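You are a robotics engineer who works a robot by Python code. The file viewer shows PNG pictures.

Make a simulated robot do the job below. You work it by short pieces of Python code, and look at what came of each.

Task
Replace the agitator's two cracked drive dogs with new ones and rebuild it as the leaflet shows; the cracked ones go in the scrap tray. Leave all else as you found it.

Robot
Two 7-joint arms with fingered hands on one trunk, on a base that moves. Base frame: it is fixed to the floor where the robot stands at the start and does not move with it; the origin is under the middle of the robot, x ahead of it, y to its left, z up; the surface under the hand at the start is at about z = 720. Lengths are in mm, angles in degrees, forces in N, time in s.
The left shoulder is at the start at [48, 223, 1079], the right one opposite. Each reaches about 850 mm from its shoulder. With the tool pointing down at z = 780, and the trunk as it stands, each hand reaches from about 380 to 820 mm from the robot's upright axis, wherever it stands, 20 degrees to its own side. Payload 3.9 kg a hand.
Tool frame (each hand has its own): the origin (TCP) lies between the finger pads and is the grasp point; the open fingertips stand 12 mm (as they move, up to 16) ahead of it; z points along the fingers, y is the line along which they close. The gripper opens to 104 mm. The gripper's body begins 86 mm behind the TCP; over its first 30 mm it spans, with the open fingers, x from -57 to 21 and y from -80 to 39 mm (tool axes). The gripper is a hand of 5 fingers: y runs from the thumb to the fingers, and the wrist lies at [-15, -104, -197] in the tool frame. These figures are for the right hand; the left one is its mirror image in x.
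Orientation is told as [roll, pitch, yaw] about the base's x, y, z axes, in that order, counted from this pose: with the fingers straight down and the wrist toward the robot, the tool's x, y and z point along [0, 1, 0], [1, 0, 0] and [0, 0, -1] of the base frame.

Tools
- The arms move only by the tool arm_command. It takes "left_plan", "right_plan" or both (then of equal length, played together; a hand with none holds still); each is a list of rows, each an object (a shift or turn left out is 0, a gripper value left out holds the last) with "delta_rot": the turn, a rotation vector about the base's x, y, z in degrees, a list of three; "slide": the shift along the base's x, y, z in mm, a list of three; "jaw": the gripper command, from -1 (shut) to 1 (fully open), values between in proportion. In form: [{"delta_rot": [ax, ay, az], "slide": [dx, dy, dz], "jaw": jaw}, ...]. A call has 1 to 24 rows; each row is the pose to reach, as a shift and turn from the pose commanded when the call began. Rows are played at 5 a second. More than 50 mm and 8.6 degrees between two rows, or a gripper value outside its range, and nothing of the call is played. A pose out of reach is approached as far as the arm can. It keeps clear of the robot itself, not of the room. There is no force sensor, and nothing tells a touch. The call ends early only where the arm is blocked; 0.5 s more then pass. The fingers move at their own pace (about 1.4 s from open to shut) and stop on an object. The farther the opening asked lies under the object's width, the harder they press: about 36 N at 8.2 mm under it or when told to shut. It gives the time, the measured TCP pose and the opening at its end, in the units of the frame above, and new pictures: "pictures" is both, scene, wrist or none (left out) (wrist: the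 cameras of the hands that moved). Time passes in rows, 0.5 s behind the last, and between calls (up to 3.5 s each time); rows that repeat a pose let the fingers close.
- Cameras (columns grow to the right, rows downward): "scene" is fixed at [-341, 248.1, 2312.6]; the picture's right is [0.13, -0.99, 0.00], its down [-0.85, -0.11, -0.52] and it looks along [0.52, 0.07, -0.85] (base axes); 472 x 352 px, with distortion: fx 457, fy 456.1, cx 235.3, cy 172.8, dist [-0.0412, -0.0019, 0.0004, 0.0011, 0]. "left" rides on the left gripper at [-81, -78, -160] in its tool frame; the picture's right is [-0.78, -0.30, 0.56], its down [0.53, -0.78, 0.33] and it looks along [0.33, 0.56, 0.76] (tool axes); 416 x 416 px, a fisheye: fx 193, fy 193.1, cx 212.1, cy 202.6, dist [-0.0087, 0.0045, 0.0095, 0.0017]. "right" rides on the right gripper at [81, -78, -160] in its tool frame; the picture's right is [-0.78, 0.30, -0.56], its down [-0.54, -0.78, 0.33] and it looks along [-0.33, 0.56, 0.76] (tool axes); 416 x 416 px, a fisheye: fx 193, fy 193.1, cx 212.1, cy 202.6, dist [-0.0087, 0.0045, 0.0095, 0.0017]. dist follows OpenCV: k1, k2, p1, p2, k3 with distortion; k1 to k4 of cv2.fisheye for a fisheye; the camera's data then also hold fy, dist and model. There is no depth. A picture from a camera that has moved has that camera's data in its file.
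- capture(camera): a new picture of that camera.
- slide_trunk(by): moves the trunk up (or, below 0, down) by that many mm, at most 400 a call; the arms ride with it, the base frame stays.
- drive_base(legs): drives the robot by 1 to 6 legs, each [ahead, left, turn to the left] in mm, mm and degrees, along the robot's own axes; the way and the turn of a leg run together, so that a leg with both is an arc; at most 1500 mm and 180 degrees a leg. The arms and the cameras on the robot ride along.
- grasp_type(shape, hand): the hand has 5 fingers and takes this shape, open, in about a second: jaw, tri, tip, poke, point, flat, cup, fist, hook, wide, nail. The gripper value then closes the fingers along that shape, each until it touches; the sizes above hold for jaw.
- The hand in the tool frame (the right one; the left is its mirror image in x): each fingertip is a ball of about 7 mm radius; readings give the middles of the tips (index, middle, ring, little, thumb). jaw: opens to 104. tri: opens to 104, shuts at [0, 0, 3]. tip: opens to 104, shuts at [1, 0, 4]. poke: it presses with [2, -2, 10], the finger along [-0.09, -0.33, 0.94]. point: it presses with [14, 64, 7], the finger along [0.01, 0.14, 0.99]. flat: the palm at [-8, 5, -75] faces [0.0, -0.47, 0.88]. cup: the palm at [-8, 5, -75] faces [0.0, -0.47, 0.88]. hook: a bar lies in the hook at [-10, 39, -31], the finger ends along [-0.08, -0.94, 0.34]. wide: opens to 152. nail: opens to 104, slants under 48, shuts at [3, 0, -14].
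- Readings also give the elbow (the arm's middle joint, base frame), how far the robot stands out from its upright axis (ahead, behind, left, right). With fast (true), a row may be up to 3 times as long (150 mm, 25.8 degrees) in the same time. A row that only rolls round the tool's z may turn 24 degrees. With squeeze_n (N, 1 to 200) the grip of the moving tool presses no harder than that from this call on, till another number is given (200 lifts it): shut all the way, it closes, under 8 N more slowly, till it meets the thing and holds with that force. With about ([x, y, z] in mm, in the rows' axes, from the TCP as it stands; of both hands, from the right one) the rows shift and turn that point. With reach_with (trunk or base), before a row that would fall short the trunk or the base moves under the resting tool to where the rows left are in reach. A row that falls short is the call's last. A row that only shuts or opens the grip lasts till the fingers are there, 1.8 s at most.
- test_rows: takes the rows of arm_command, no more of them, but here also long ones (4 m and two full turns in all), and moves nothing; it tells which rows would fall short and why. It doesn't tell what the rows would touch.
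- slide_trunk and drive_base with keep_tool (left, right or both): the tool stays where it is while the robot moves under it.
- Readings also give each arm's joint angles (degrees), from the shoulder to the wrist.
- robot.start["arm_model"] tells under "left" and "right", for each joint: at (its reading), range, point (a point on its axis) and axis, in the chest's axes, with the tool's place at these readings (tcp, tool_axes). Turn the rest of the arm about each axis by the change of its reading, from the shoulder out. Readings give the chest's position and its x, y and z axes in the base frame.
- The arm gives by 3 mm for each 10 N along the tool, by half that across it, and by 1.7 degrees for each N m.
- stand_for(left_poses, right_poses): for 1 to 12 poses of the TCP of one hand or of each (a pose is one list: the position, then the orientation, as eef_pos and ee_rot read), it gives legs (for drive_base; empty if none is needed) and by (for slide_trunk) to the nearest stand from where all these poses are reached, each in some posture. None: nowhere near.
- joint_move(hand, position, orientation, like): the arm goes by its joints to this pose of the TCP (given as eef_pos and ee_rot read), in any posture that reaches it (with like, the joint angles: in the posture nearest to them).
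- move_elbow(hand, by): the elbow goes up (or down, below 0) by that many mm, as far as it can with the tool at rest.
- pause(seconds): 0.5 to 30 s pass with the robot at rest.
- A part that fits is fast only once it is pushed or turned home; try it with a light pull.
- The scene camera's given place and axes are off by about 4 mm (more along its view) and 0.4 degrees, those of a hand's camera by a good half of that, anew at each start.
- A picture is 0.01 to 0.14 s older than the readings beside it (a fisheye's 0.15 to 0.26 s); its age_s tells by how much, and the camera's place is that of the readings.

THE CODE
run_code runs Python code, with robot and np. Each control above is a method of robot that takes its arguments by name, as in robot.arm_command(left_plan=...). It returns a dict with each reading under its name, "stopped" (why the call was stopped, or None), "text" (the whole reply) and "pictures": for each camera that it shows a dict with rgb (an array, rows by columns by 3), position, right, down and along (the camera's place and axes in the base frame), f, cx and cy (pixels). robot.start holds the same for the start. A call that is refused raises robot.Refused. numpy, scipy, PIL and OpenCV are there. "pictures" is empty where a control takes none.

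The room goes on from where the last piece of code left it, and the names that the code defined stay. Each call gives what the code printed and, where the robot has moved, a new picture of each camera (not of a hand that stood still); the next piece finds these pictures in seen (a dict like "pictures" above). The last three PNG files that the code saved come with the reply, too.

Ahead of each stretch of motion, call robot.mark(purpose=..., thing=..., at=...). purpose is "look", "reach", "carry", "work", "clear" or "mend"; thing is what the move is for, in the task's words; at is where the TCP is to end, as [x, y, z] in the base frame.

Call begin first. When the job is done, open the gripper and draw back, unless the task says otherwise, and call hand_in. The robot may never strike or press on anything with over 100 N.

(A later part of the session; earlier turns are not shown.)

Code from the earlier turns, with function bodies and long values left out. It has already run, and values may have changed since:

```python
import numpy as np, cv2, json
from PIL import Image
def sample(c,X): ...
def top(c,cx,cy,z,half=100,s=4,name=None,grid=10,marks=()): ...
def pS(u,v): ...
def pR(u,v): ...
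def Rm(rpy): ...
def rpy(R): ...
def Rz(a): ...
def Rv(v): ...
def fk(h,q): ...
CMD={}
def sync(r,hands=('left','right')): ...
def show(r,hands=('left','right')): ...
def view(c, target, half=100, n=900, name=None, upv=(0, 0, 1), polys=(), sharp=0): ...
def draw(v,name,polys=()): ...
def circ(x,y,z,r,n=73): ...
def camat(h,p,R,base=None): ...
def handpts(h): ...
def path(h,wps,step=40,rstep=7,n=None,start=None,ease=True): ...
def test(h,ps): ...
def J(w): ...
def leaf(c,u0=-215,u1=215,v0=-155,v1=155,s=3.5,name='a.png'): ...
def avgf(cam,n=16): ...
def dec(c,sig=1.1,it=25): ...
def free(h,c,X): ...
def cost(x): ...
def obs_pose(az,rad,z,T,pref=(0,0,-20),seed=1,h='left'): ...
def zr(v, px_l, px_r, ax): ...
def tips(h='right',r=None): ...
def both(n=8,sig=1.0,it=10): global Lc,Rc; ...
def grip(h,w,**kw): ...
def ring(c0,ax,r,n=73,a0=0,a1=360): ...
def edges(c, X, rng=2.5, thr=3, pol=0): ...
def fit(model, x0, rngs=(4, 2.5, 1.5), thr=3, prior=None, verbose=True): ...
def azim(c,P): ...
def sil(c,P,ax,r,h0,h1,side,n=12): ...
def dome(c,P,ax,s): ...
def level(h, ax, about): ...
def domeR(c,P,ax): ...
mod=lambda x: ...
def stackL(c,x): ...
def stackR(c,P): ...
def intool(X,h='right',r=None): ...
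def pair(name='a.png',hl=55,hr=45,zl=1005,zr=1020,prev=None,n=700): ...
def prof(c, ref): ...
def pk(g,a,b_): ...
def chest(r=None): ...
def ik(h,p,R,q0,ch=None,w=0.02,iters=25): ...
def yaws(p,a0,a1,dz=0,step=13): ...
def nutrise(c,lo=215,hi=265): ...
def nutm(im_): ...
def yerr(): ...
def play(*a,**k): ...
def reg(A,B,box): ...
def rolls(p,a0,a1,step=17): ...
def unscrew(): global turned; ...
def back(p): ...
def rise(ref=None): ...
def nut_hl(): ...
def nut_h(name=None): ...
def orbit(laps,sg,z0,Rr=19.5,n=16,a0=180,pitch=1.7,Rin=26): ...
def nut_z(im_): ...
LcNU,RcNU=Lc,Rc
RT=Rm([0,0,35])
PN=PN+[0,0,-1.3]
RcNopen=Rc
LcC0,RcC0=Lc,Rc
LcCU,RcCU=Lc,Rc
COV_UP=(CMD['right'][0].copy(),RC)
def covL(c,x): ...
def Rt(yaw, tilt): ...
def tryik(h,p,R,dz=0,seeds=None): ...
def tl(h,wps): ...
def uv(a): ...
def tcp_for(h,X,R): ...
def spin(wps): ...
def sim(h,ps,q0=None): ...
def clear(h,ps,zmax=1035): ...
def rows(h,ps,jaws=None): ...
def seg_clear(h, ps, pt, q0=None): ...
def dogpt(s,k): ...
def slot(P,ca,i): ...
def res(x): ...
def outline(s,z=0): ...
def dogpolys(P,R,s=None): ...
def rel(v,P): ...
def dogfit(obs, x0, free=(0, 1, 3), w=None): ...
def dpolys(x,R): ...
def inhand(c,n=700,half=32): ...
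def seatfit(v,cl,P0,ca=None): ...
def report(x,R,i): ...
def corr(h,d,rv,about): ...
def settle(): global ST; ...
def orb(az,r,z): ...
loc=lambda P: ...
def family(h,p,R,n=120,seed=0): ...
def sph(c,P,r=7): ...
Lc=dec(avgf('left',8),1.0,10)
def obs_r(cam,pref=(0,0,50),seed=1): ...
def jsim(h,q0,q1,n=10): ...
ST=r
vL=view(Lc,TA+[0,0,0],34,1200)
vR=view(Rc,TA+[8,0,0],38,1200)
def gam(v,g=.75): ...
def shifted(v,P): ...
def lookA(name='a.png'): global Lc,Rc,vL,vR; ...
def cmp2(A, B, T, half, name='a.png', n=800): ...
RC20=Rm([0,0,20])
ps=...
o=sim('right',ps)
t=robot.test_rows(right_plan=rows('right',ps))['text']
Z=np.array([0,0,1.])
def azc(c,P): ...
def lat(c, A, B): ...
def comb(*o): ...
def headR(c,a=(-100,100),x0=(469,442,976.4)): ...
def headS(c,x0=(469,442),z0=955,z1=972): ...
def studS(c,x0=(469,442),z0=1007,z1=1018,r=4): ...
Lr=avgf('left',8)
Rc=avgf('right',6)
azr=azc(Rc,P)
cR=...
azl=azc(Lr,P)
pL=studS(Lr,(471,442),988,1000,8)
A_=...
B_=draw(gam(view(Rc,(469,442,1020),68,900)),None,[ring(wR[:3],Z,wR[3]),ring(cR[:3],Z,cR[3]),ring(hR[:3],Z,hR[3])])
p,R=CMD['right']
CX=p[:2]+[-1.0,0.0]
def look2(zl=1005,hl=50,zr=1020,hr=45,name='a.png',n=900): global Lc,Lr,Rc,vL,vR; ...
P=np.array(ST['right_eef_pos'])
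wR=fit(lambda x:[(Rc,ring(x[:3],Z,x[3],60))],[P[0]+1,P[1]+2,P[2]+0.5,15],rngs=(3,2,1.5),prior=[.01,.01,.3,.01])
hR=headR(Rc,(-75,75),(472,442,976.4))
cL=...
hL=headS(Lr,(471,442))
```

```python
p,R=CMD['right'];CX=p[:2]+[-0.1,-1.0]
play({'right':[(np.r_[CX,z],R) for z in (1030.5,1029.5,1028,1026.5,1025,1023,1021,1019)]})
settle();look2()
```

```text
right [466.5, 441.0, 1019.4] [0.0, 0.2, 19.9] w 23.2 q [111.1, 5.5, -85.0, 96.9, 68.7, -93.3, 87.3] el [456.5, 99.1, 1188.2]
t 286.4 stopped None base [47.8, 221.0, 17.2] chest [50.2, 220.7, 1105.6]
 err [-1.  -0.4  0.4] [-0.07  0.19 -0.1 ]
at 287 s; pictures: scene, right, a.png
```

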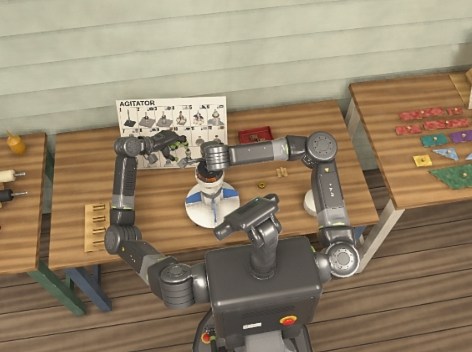

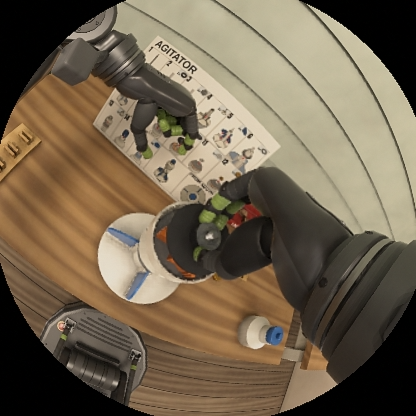

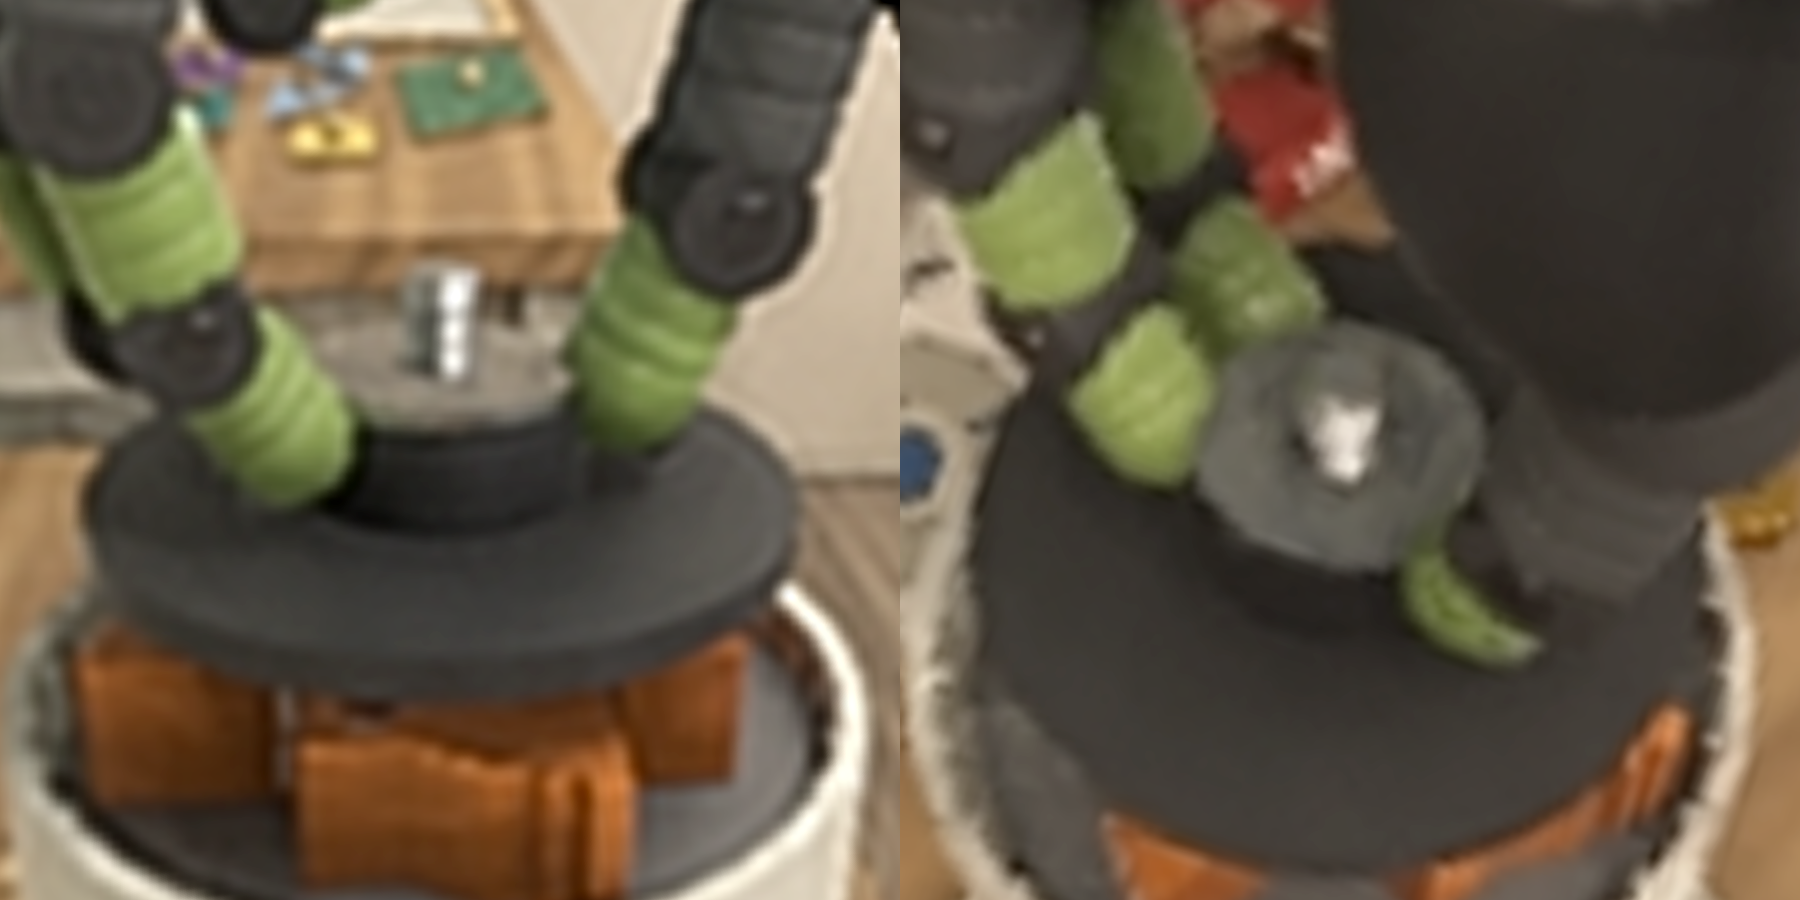

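```python
p,R=CMD['right']
play({'right':[(np.r_[p[:2],z],R) for z in (1017.5,1015,1012.5,1010.5,1009,1007.5)]})
settle();look2(name='b.png')
a=view(LcC0,(470,442,1000),52,900);b=view(Lc,(470,442,1000),52,900)
Image.fromarray(np.hstack([a['rgb'],b['rgb']])).save('a.png')
```

```text
right [466.8, 441.3, 1008.9] [0.1, 0.1, 19.9] w 24.4 q [110.1, 5.5, -85.7, 97.4, 67.6, -92.8, 87.9] el [458.1, 97.9, 1182.6]
t 288.4 stopped None base [47.8, 221.0, 17.2] chest [49.8, 220.2, 1105.7]
 err [-0.7 -0.1  1.4] [ 0.06  0.13 -0.1 ]
at 289 s; pictures: scene, right, b.png, a.png
```

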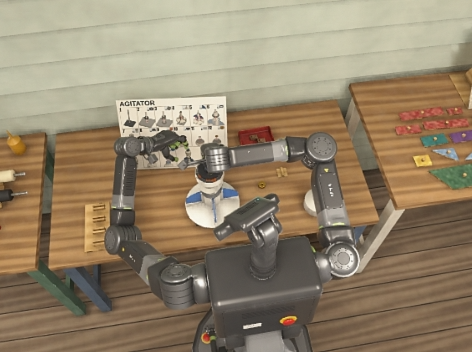

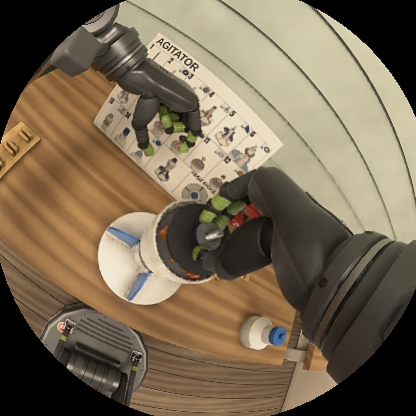

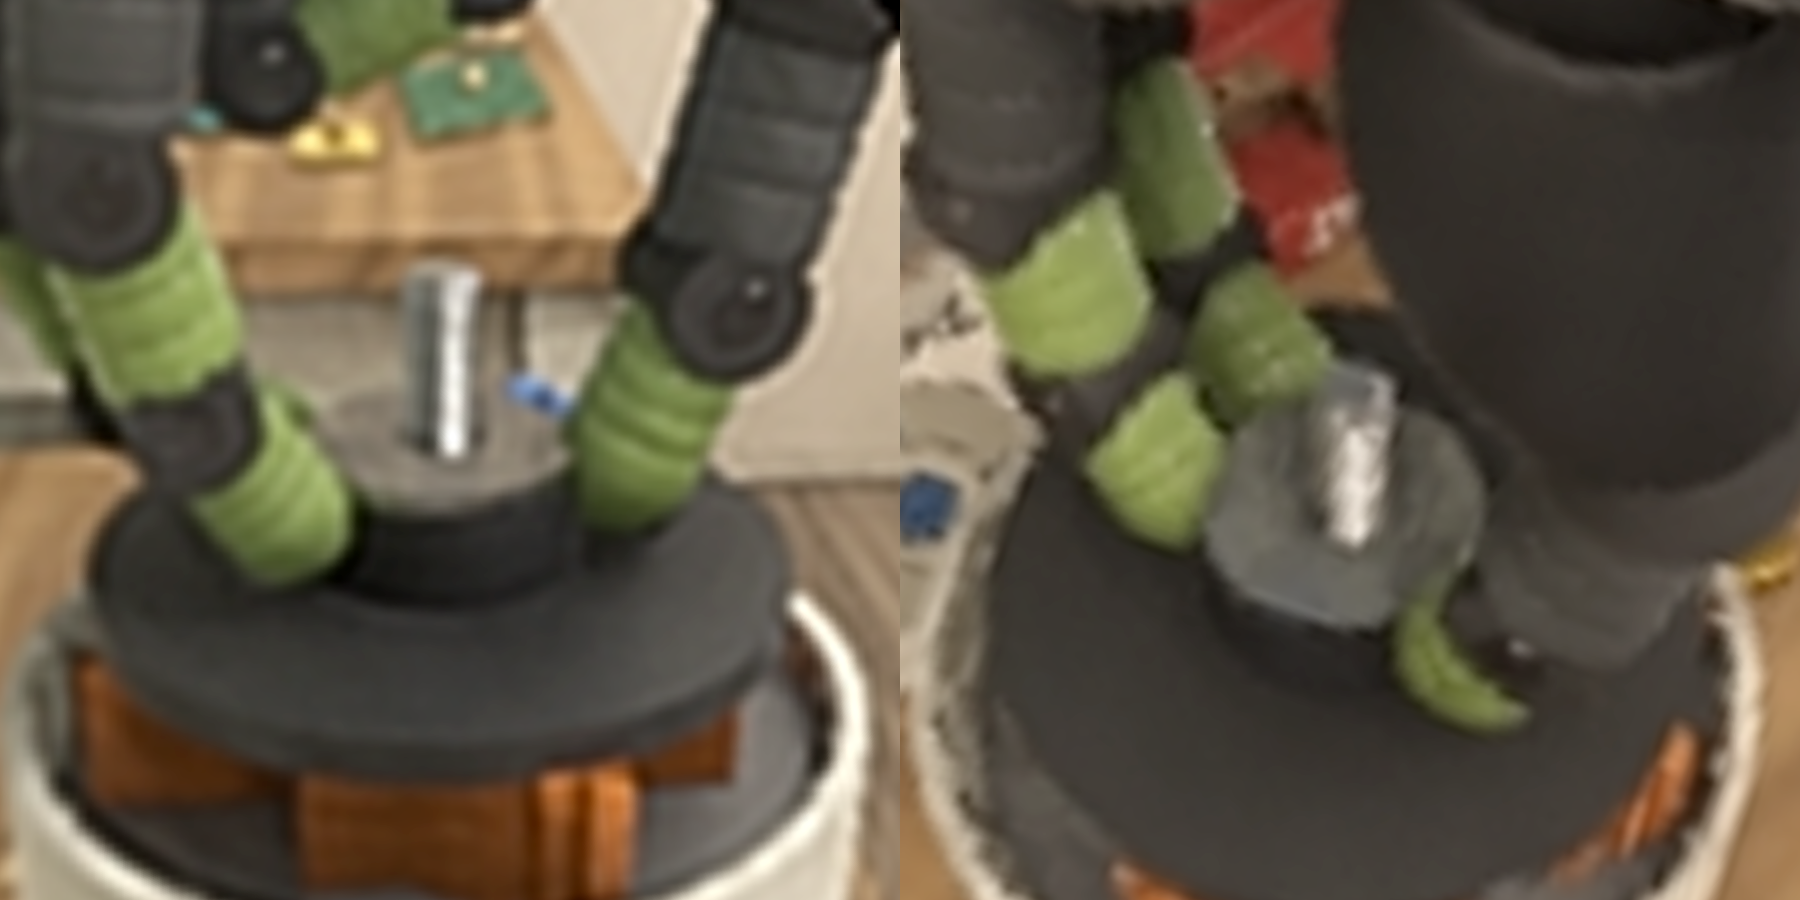

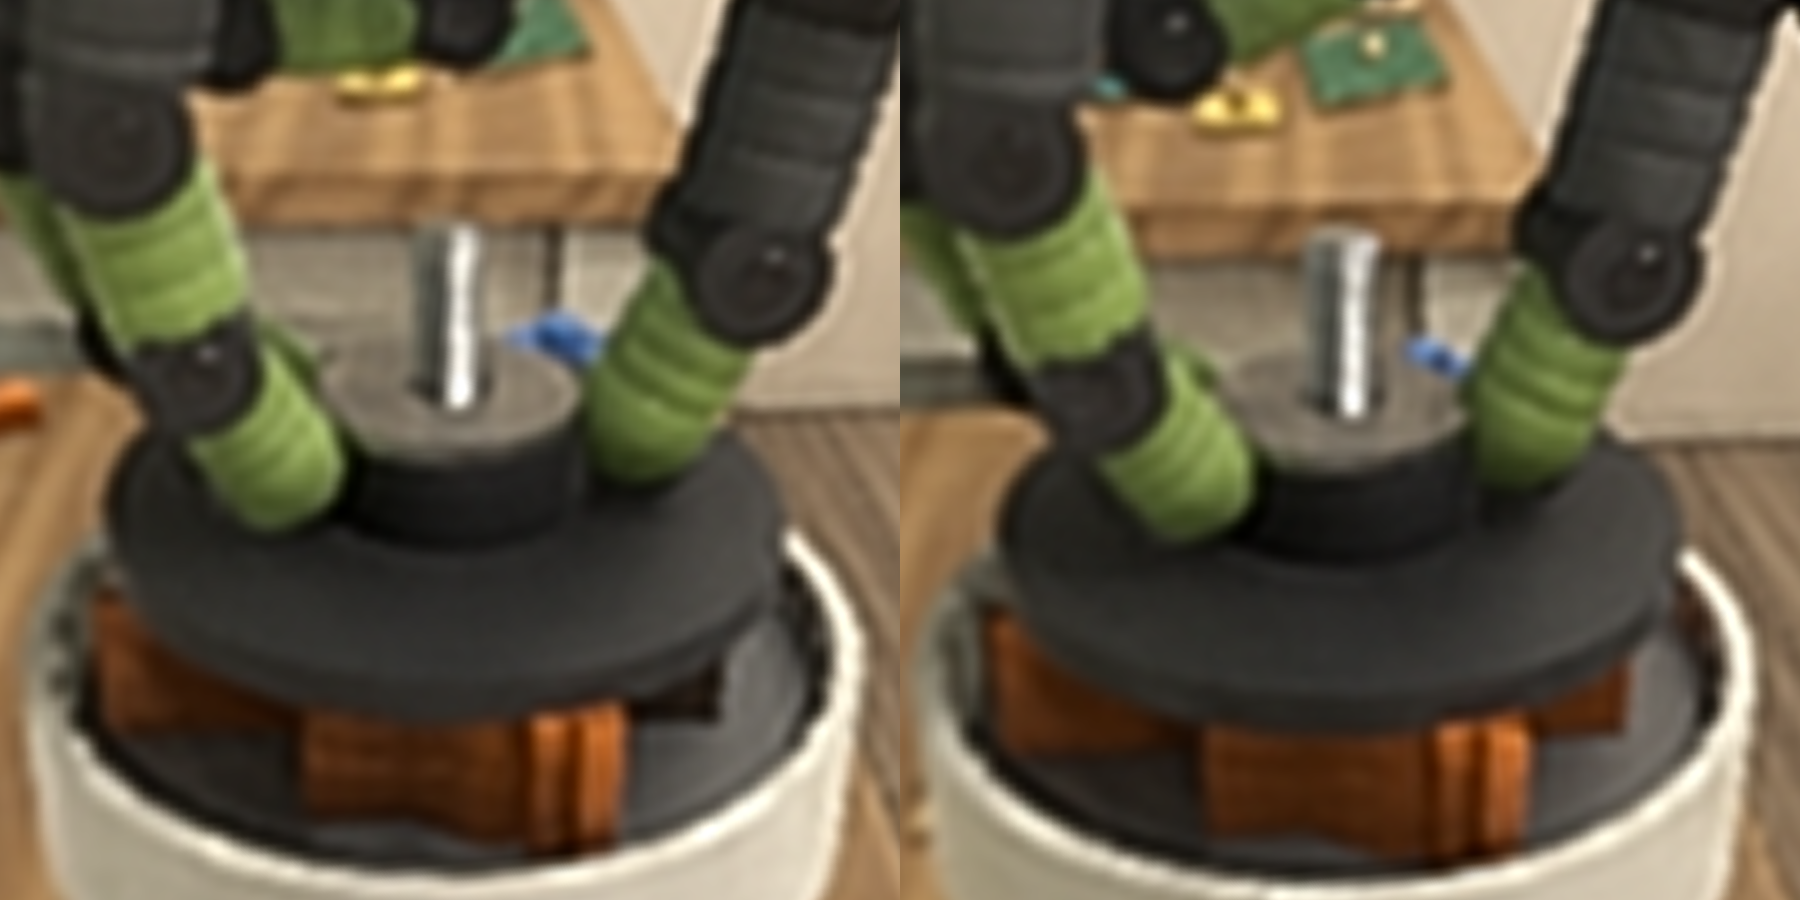

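```python
robot.mark(purpose='clear',thing='cover with its washer',at=[468,441,1050])
p,R=CMD['right'];AXF=p[:2].copy();print(AXF)
play({'right':[(p+[0,0,d],R) for d in (0,0.5,1.5,8,22,38)]},{'right':J(44)},quiet=True)
Lc=dec(avgf('left',6),1.0,15);L10=Lc;view(Lc,(470,442,1000),52,900,'b.png')
robot.mark(purpose='reach',thing='brass thumb nut',at=PN.tolist())
ps=path('right',[(np.array([490,405,1060.]),Rm([0,0,22])),(np.array([550,310,985.]),Rm([0,0,29])),(np.array([582,266,830.]),RT),(PN+[0,-.8,28],RT)],step=44)
o=sim('right',ps)
print([int(x[0][5]) for x in o],clear('right',ps[3:],1000),max((pp[0]+handpts('right')@pp[1].T)[:,1].max() for pp in ps[5:]))
play({'right':ps});settle()
Rc=avgf('right',6)
cc=[circ(PN[0],PN[1],734.5,14.5,40)]
A_=draw(gam(view(RcNopen,PN,40,800)),None,cc);B_=draw(gam(view(Rc,PN,40,800)),None,cc)
Image.fromarray(np.hstack([A_,B_])).save('a.png');print(RcNopen['position'],Rc['position'])
```

```text
[467.5 441.4]
[-93, -90, -86, -81, -77, -72, -67, -62, -58, -55, -54] 137 350.50070484183414
right [585.6, 262.4, 760.0] [0.1, 0.0, 35.0] w 42.6 q [79.2, 40.9, -94.7, 103.6, 41.4, -55.4, 60.6] el [450.0, -100.6, 1024.8]
t 294.8 stopped None base [47.8, 221.0, 17.2] chest [48.9, 219.3, 1106.8]
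 err [0.6 1.2 0.8] [0.08 0.06 0.  ]
[475.9 279.7 891.8] [476.5 282.9 919.1]
at 295 s; pictures: scene, right, b.png, a.png
```

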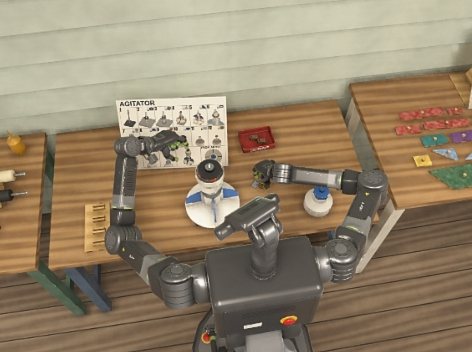

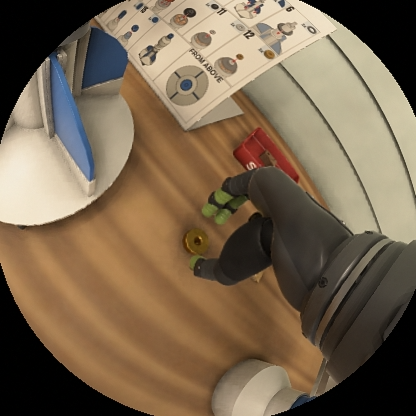

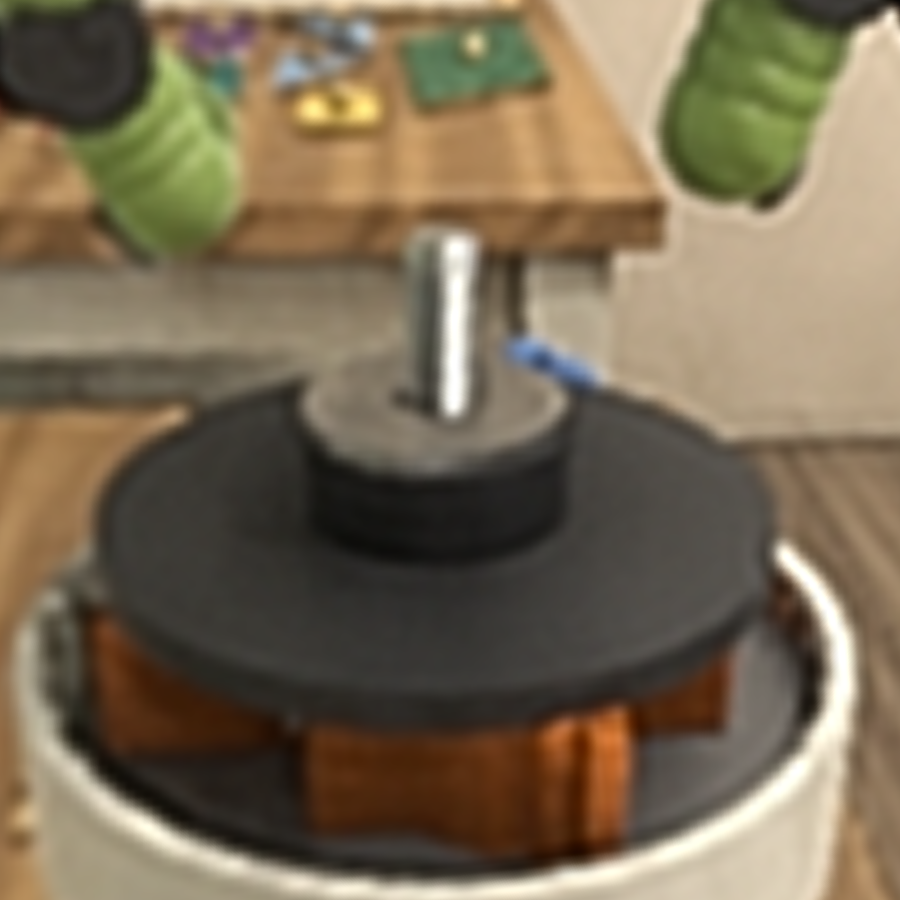

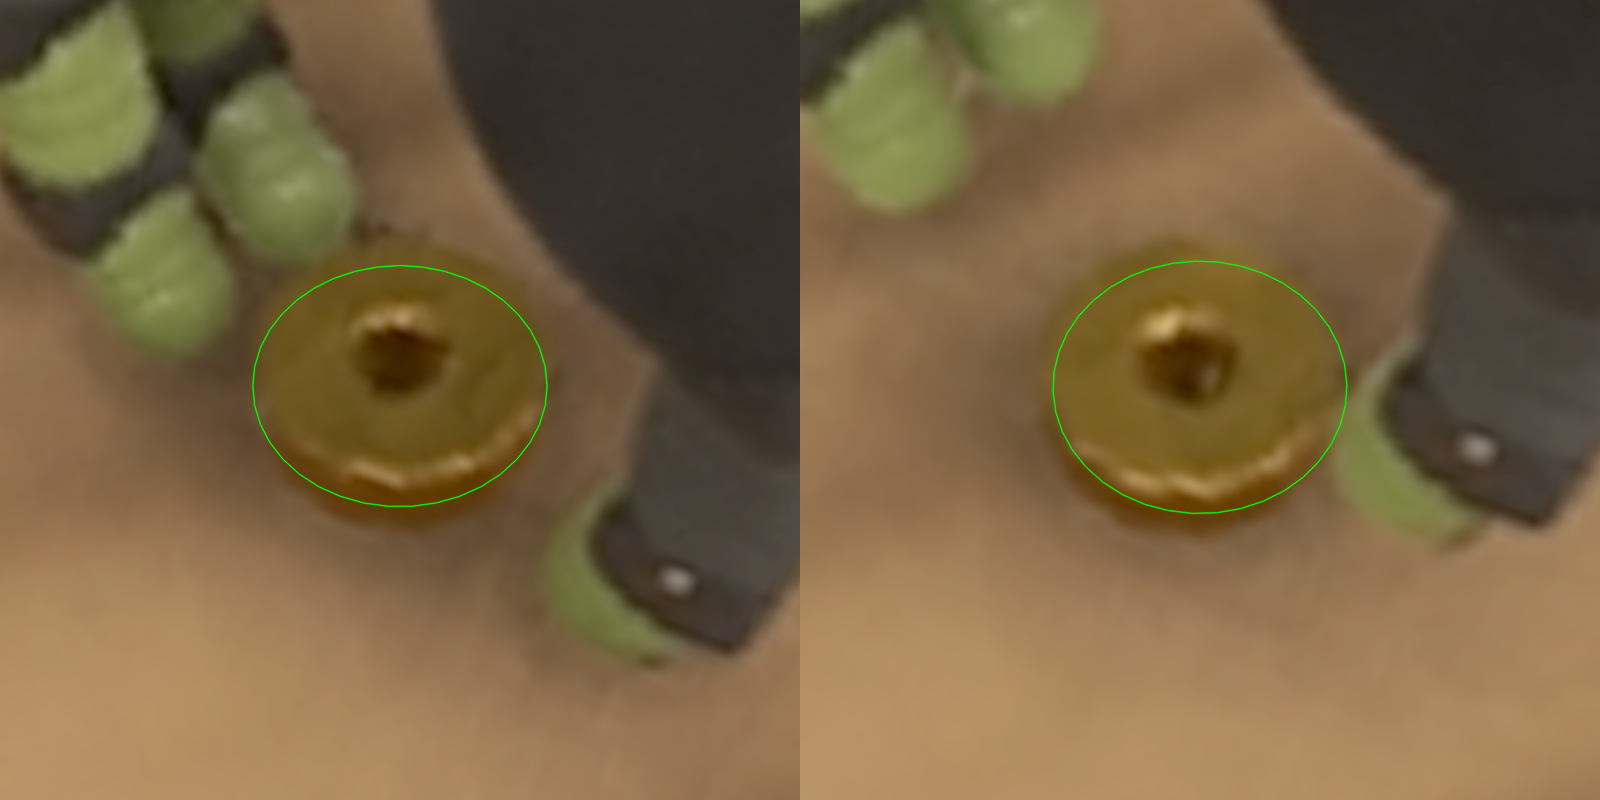

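```python
PN2=np.array([583.9,259.5,731.4])
play({'right':path('right',[(PN2+[0,0,13],RT),(PN2,RT)],step=8)});settle()
Rc=avgf('right',6)
cmp2(RcNopen,Rc,PN,40)
```

```text
right [584.2, 259.3, 732.1] [0.2, 0.0, 35.0] w 42.6 q [75.9, 40.5, -95.1, 101.8, 37.8, -53.3, 61.6] el [444.1, -96.4, 1012.3]
t 296.6 stopped None base [47.8, 221.0, 17.2] chest [48.8, 219.2, 1106.8]
 err [ 0.3 -0.2  0.7] [0.16 0.11 0.  ]
at 297 s; pictures: scene, right, a.png
```

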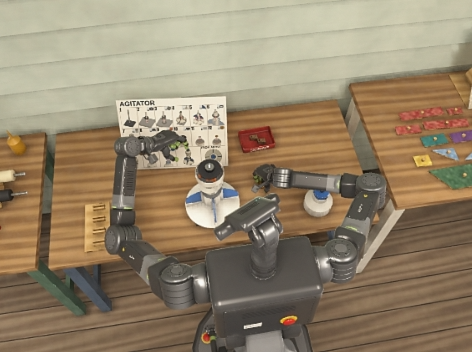

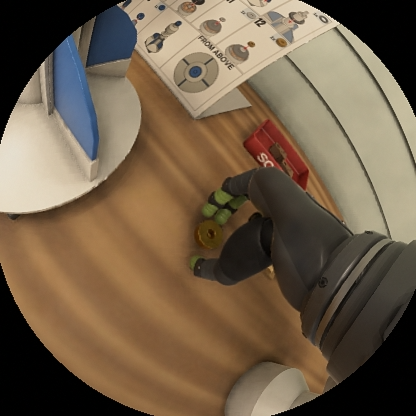

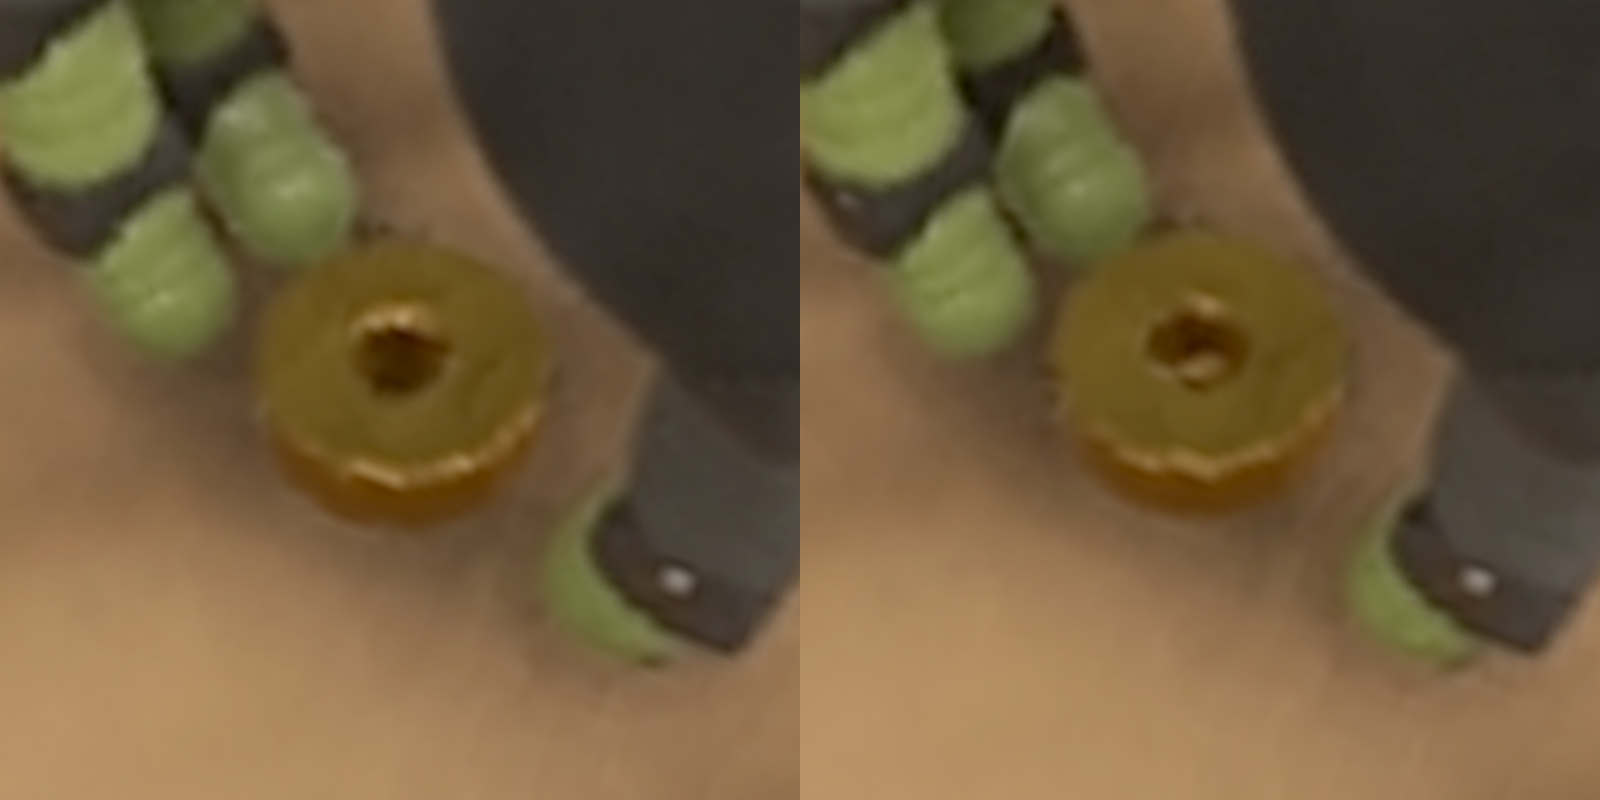

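```python
grip('right',18,squeeze_n=22)
print(ST['right_fingertips'])
q0=[110.1,5.5,-85.7,97.4,67.6,-92.8,87.9];PS=np.r_[AXF,1025.]
for a1 in (175,-70):
    ps=[(PS,Rm([0,0,a])) for a in np.arange(20,a1,np.sign(a1)*7.5)]
    o=sim('right',ps,q0)
    for k in range(0,len(ps),2): print(round(rpy(ps[k][1])[2]),o[k][0].round(),round(o[k][1],1),round(o[k][2],1),o[k][3].round())
```

```text
right [584.1, 259.2, 731.7] [0.2, 0.1, 35.0] w 21.8 q [75.9, 40.5, -95.1, 101.8, 37.8, -53.3, 61.6] el [447.0, -98.4, 1011.8]
t 298.5 stopped None base [47.8, 221.0, 17.2] chest [48.8, 219.2, 1106.8]
 err [ 0.2 -0.3  0.3] [ 0.11  0.2  -0.  ]
[[7.6, 17.7, 4.1], [-8.7, 19.5, 3.7], [-25.3, -6.6, -62.9], [-35.9, -7.8, -68.5], [1.5, -17.6, 2.5]]
20 [113.   5. -86.  96.  70. -92.  87.] 0.0 0.0 [ 455.  100. 1199.]
35 [113.   9. -87.  98.  72. -82.  74.] 0.0 0.0 [ 462.   76. 1197.]
50 [111.  13. -85.  99.  75. -74.  57.] 0.0 0.0 [ 468.   56. 1187.]
65 [108.  15. -83.  97.  81. -69.  38.] 0.0 0.0 [ 473.   44. 1172.]
80 [105.  16. -80.  93.  89. -67.  17.] 0.0 0.0 [ 476.   40. 1156.]
95 [102.  15. -76.  88.  98. -68.  -4.] 0.0 0.0 [ 478.   47. 1141.]
110 [100.  12. -73.  80. 105. -74. -24.] 0.0 0.0 [ 477.   63. 1129.]
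125 [ 98.   8. -71.  72. 111. -82. -42.] 0.0 0.0 [ 473.   86. 1123.]
140 [ 99.   3. -70.  62. 116. -91. -59.] 0.0 0.0 [ 466.  113. 1126.]
155 [ 101.   -3.  -72.   51.  120. -100.  -75.] 0.0 0.0 [ 453.  144. 1136.]
170 [ 104.   -9.  -76.   39.  123. -110.  -93.] 0.0 0.0 [ 434.  178. 1151.]
20 [113.   5. -86.  96.  70. -92.  87.] 0.0 0.0 [ 455.  100. 1199.]
5 [118.   0. -92.  91.  76. -96. 101.] 0.0 0.0 [ 438.  123. 1225.]
-10 [123.  -5. -97.  85.  84. -99. 113.] 0.0 0.0 [ 417.  148. 1246.]
-25 [ 126.  -10. -103.   77.   93. -102.  123.] 0.0 0.0 [ 395.  172. 1260.]
-40 [ 128.  -16. -108.   68.  102. -105.  131.] 0.0 0.0 [ 375.  197. 1263.]
-55 [ 128.  -21. -112.   58.  110. -110.  139.] 0.0 0.0 [ 361.  219. 1255.]
at 298 s; pictures: scene, right
```

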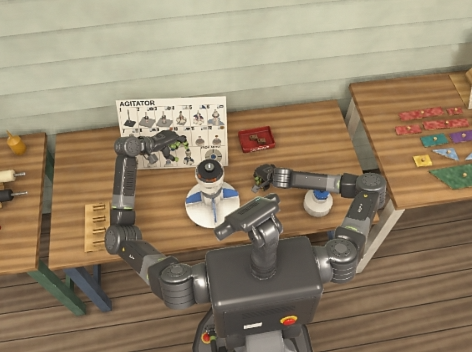

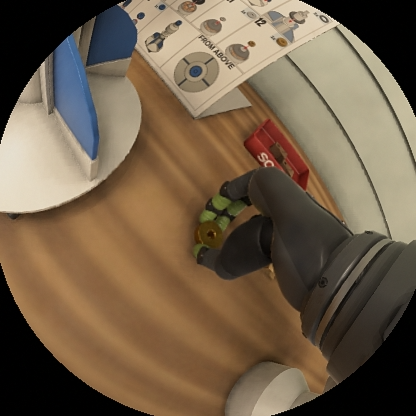

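```python
robot.mark(purpose='carry',thing='brass thumb nut onto the stud',at=[467.5,441.4,1025])
p,R=CMD['right'];RN=Rm([0,0,30])
upN=[(p+[0,0,d],R) for d in (2,8,20)]
ps=upN+path('right',[(np.array([580,268,850.]),R),(np.array([545,320,1000.]),Rm([0,0,33])),(np.array([485,412,1062.]),RN),(np.r_[AXF,1046.],RN)],step=44,start=upN[-1])
print(len(ps),[int(x[0][5]) for x in sim('right',ps)],clear('right',ps,1030))
play({'right':ps});settle()
look2(zl=1022,hl=40,zr=1030,hr=40);print(ST['right_fingertips'])
a=view(LcNU,(470,442,1025),42,900);b=view(Lc,(470,442,1025),42,900)
Image.fromarray(np.hstack([a['rgb'],b['rgb']])).save('b.png')
```

```text
15 [-53, -54, -55, -57, -61, -65, -69, -74, -78, -82, -85, -87, -88, -88, -86] 132
right [469.8, 441.4, 1045.9] [0.1, 0.0, 30.2] w 24.3 q [110.2, 8.0, -80.4, 96.9, 69.5, -90.5, 75.1] el [459.6, 86.0, 1189.8]
t 302.6 stopped None base [47.8, 221.0, 17.2] chest [48.4, 220.3, 1107.0]
 err [ 2.3  0.  -0.1] [0.09 0.05 0.2 ]
[[7.2, 17.3, 3.1], [-8.7, 19.5, 3.7], [-25.7, -3.8, -65.1], [-36.4, -6.3, -70.0], [0.0, -18.0, 2.0]]
at 303 s; pictures: scene, right, a.png, b.png
```

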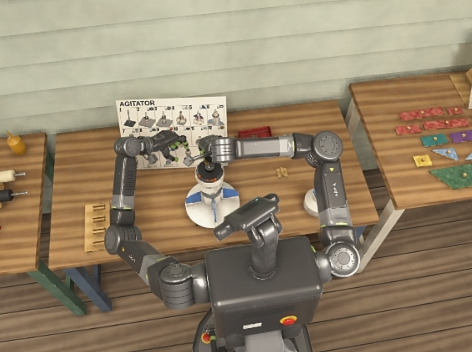

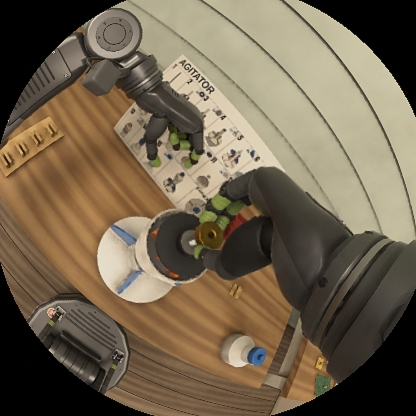

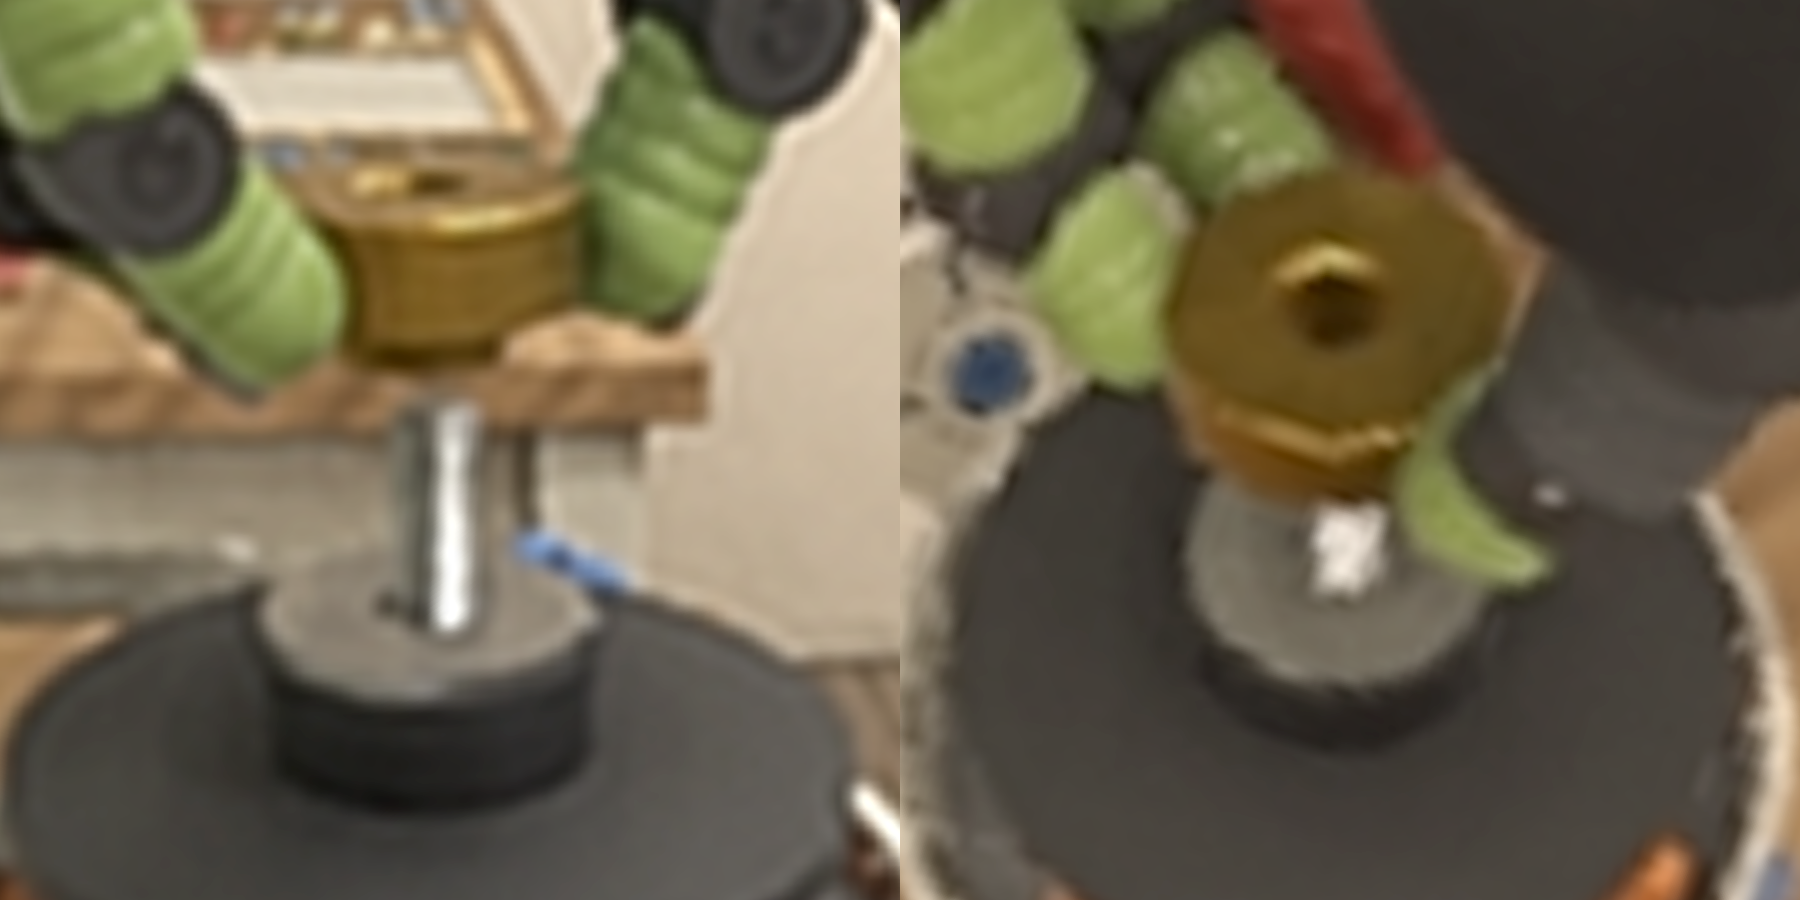

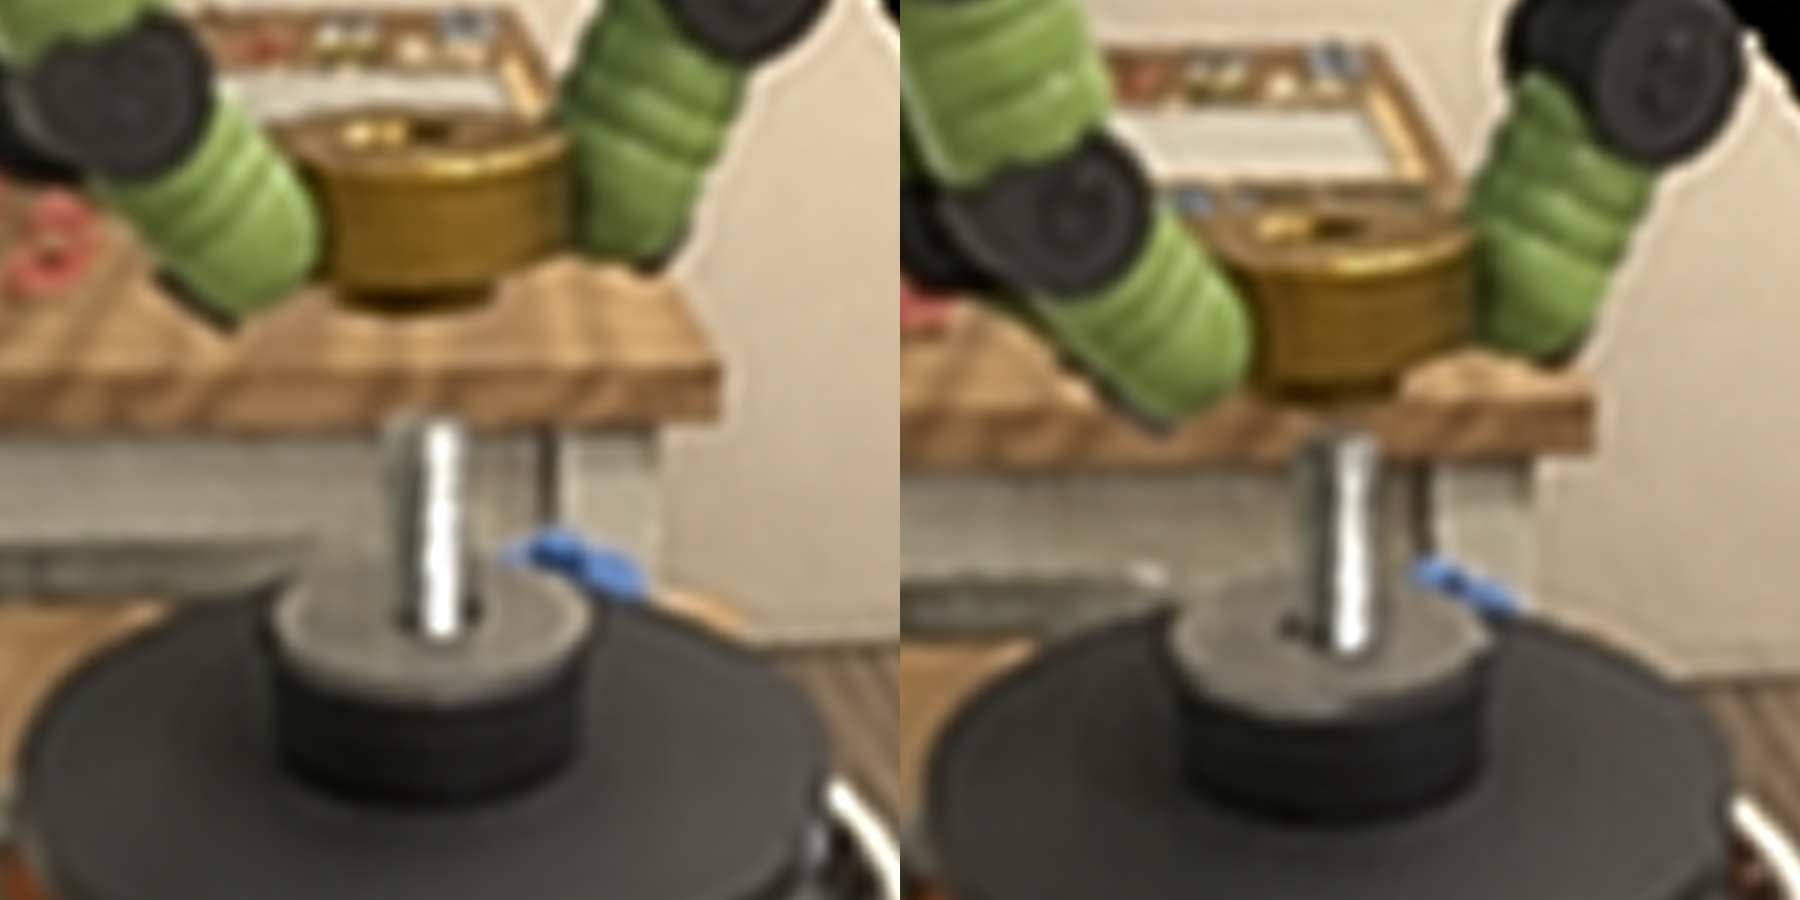

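```python
p,R=CMD['right'];NX=p[:2]+[-1.0,-0.7]
play({'right':[(np.r_[NX,z],R) for z in (1045,1043.5,1042,1040.5,1039,1037.5,1036,1034.5)]});settle()
look2(zl=1022,hl=40,zr=1030,hr=40);print(ST['right_fingertips'])
```

```text
right [467.2, 440.1, 1034.8] [0.2, 0.0, 30.2] w 24.3 q [109.1, 8.3, -81.1, 98.1, 68.4, -90.2, 76.1] el [462.5, 83.7, 1180.8]
t 305.0 stopped None base [47.8, 221.0, 17.2] chest [48.5, 220.3, 1107.0]
 err [ 0.7 -0.6  0.3] [0.17 0.1  0.2 ]
[[7.2, 17.3, 3.1], [-8.7, 19.5, 3.7], [-25.7, -3.8, -65.1], [-36.4, -6.3, -70.0], [0.0, -18.0, 2.0]]
at 305 s; pictures: scene, right, a.png
```

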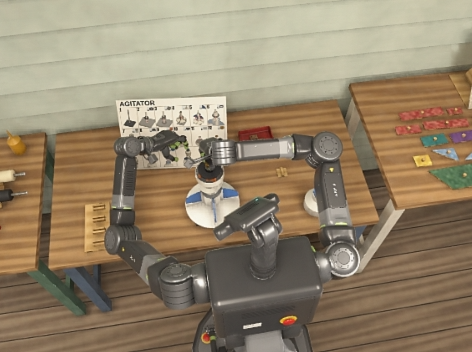

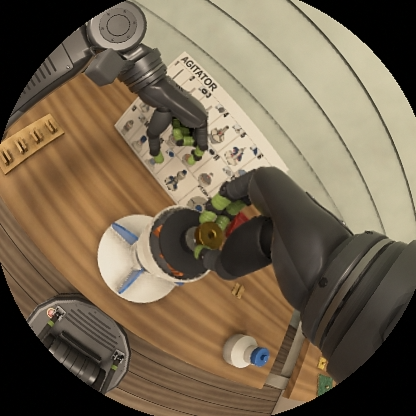

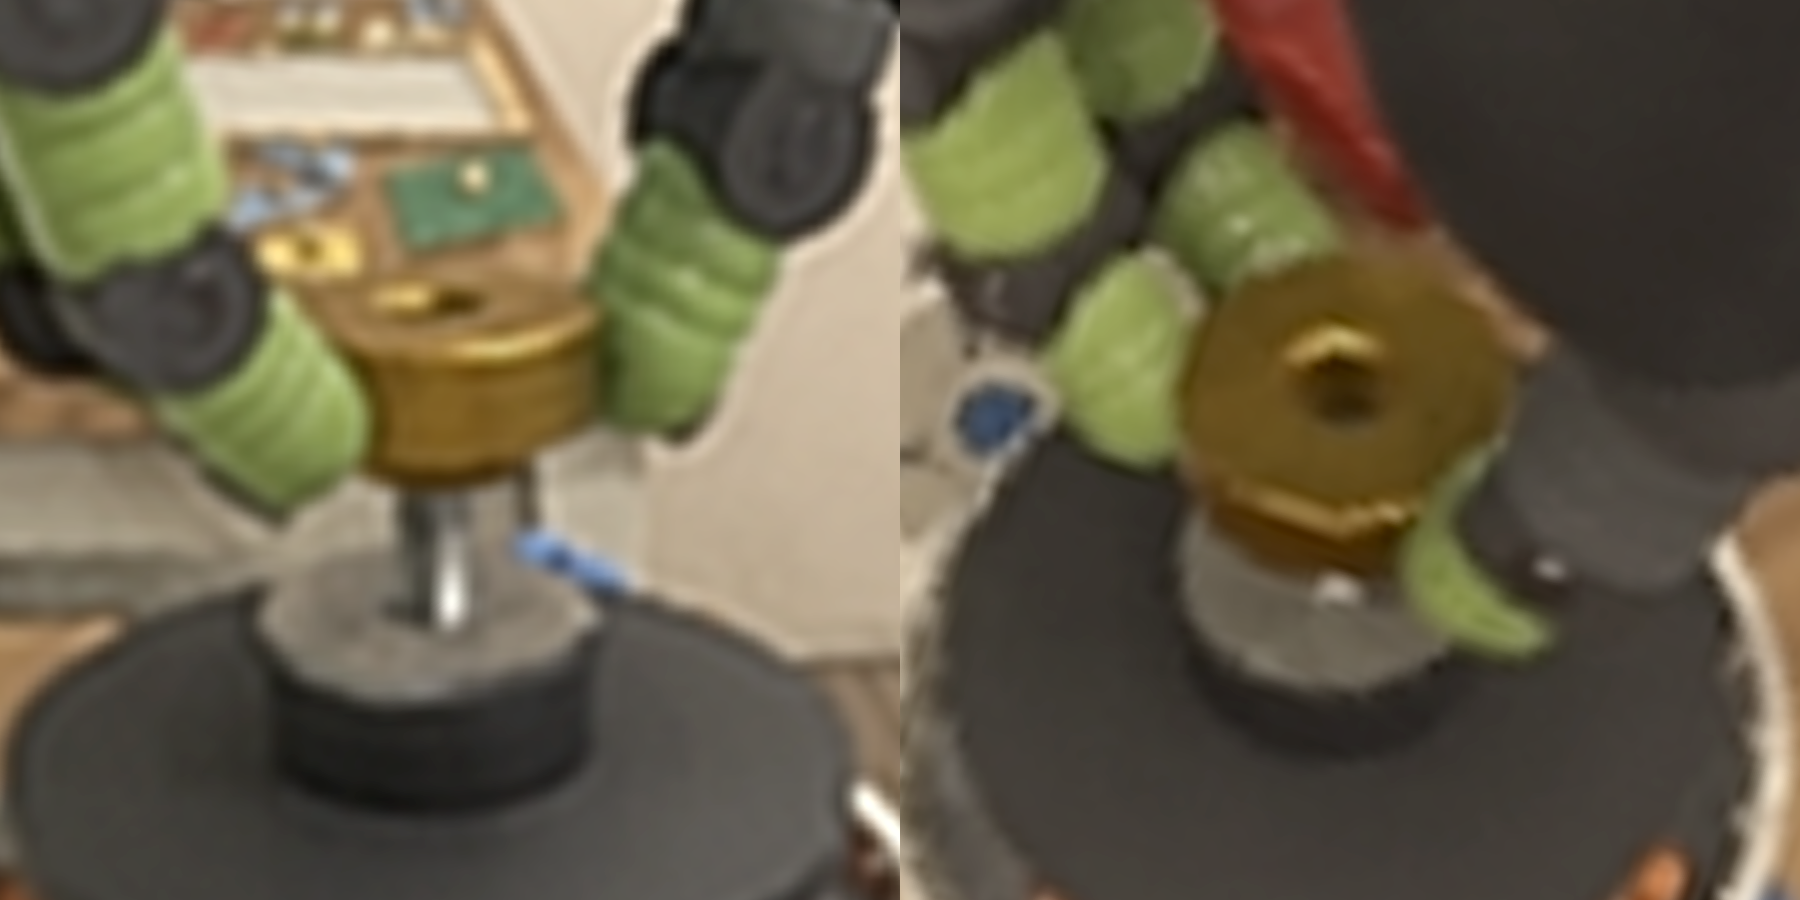

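```python
robot.mark(purpose='work',thing='screw the brass thumb nut home',at=[467,441,1020])
NX=np.array([467.1,440.9]);B0,B1=155,-45
Lst=Lr
def spin2(z0,z1,a0,a1,xy0=None,xy1=None,step=8):
    ps=rolls(np.r_[NX,z0],a0,a1,step);n=len(ps);xy0=NX if xy0 is None else xy0;xy1=NX if xy1 is None else xy1
    return [(np.r_[xy0+(xy1-xy0)*(k+1)/n,z0+(z1-z0)*(k+1)/n],pp[1]) for k,pp in enumerate(ps)]
ps=spin2(1034.5,1026,30,B0,CMD['right'][0][:2],step=7.6)
t=robot.test_rows(right_plan=rows('right',ps))['text'];print(t.split('\n')[0],len(ps))
if t.startswith('every'):
    play({'right':ps});settle();yerr()
    look2(zl=1012,hl=45,zr=1020,hr=45)
    hL=headS(Lr,(471,442))
```

```text
every row is in reach 18
right [468.3, 439.9, 1025.9] [0.1, -0.4, 155.0] w 21.8 q [99.2, -2.3, -68.2, 52.1, 117.0, -101.8, -74.3] el [454.7, 143.3, 1132.1]
t 309.6 stopped None base [47.8, 221.0, 17.2] chest [49.8, 220.1, 1107.3]
 err [ 1.2 -1.  -0.1] [0.08 0.4  0.  ]
yaw err 0.00 fk 0.04 pos err [ 1.1 -0.9  0.2] w 21.1 [[8.3, 16.3, 2.8], [-8.7, 17.3, 4.4], [2.9, -19.7, 3.5]]
fit [472.24 442.56  50.31] n [14, 14] mad px 0.09
at 310 s; pictures: scene, right, a.png
```

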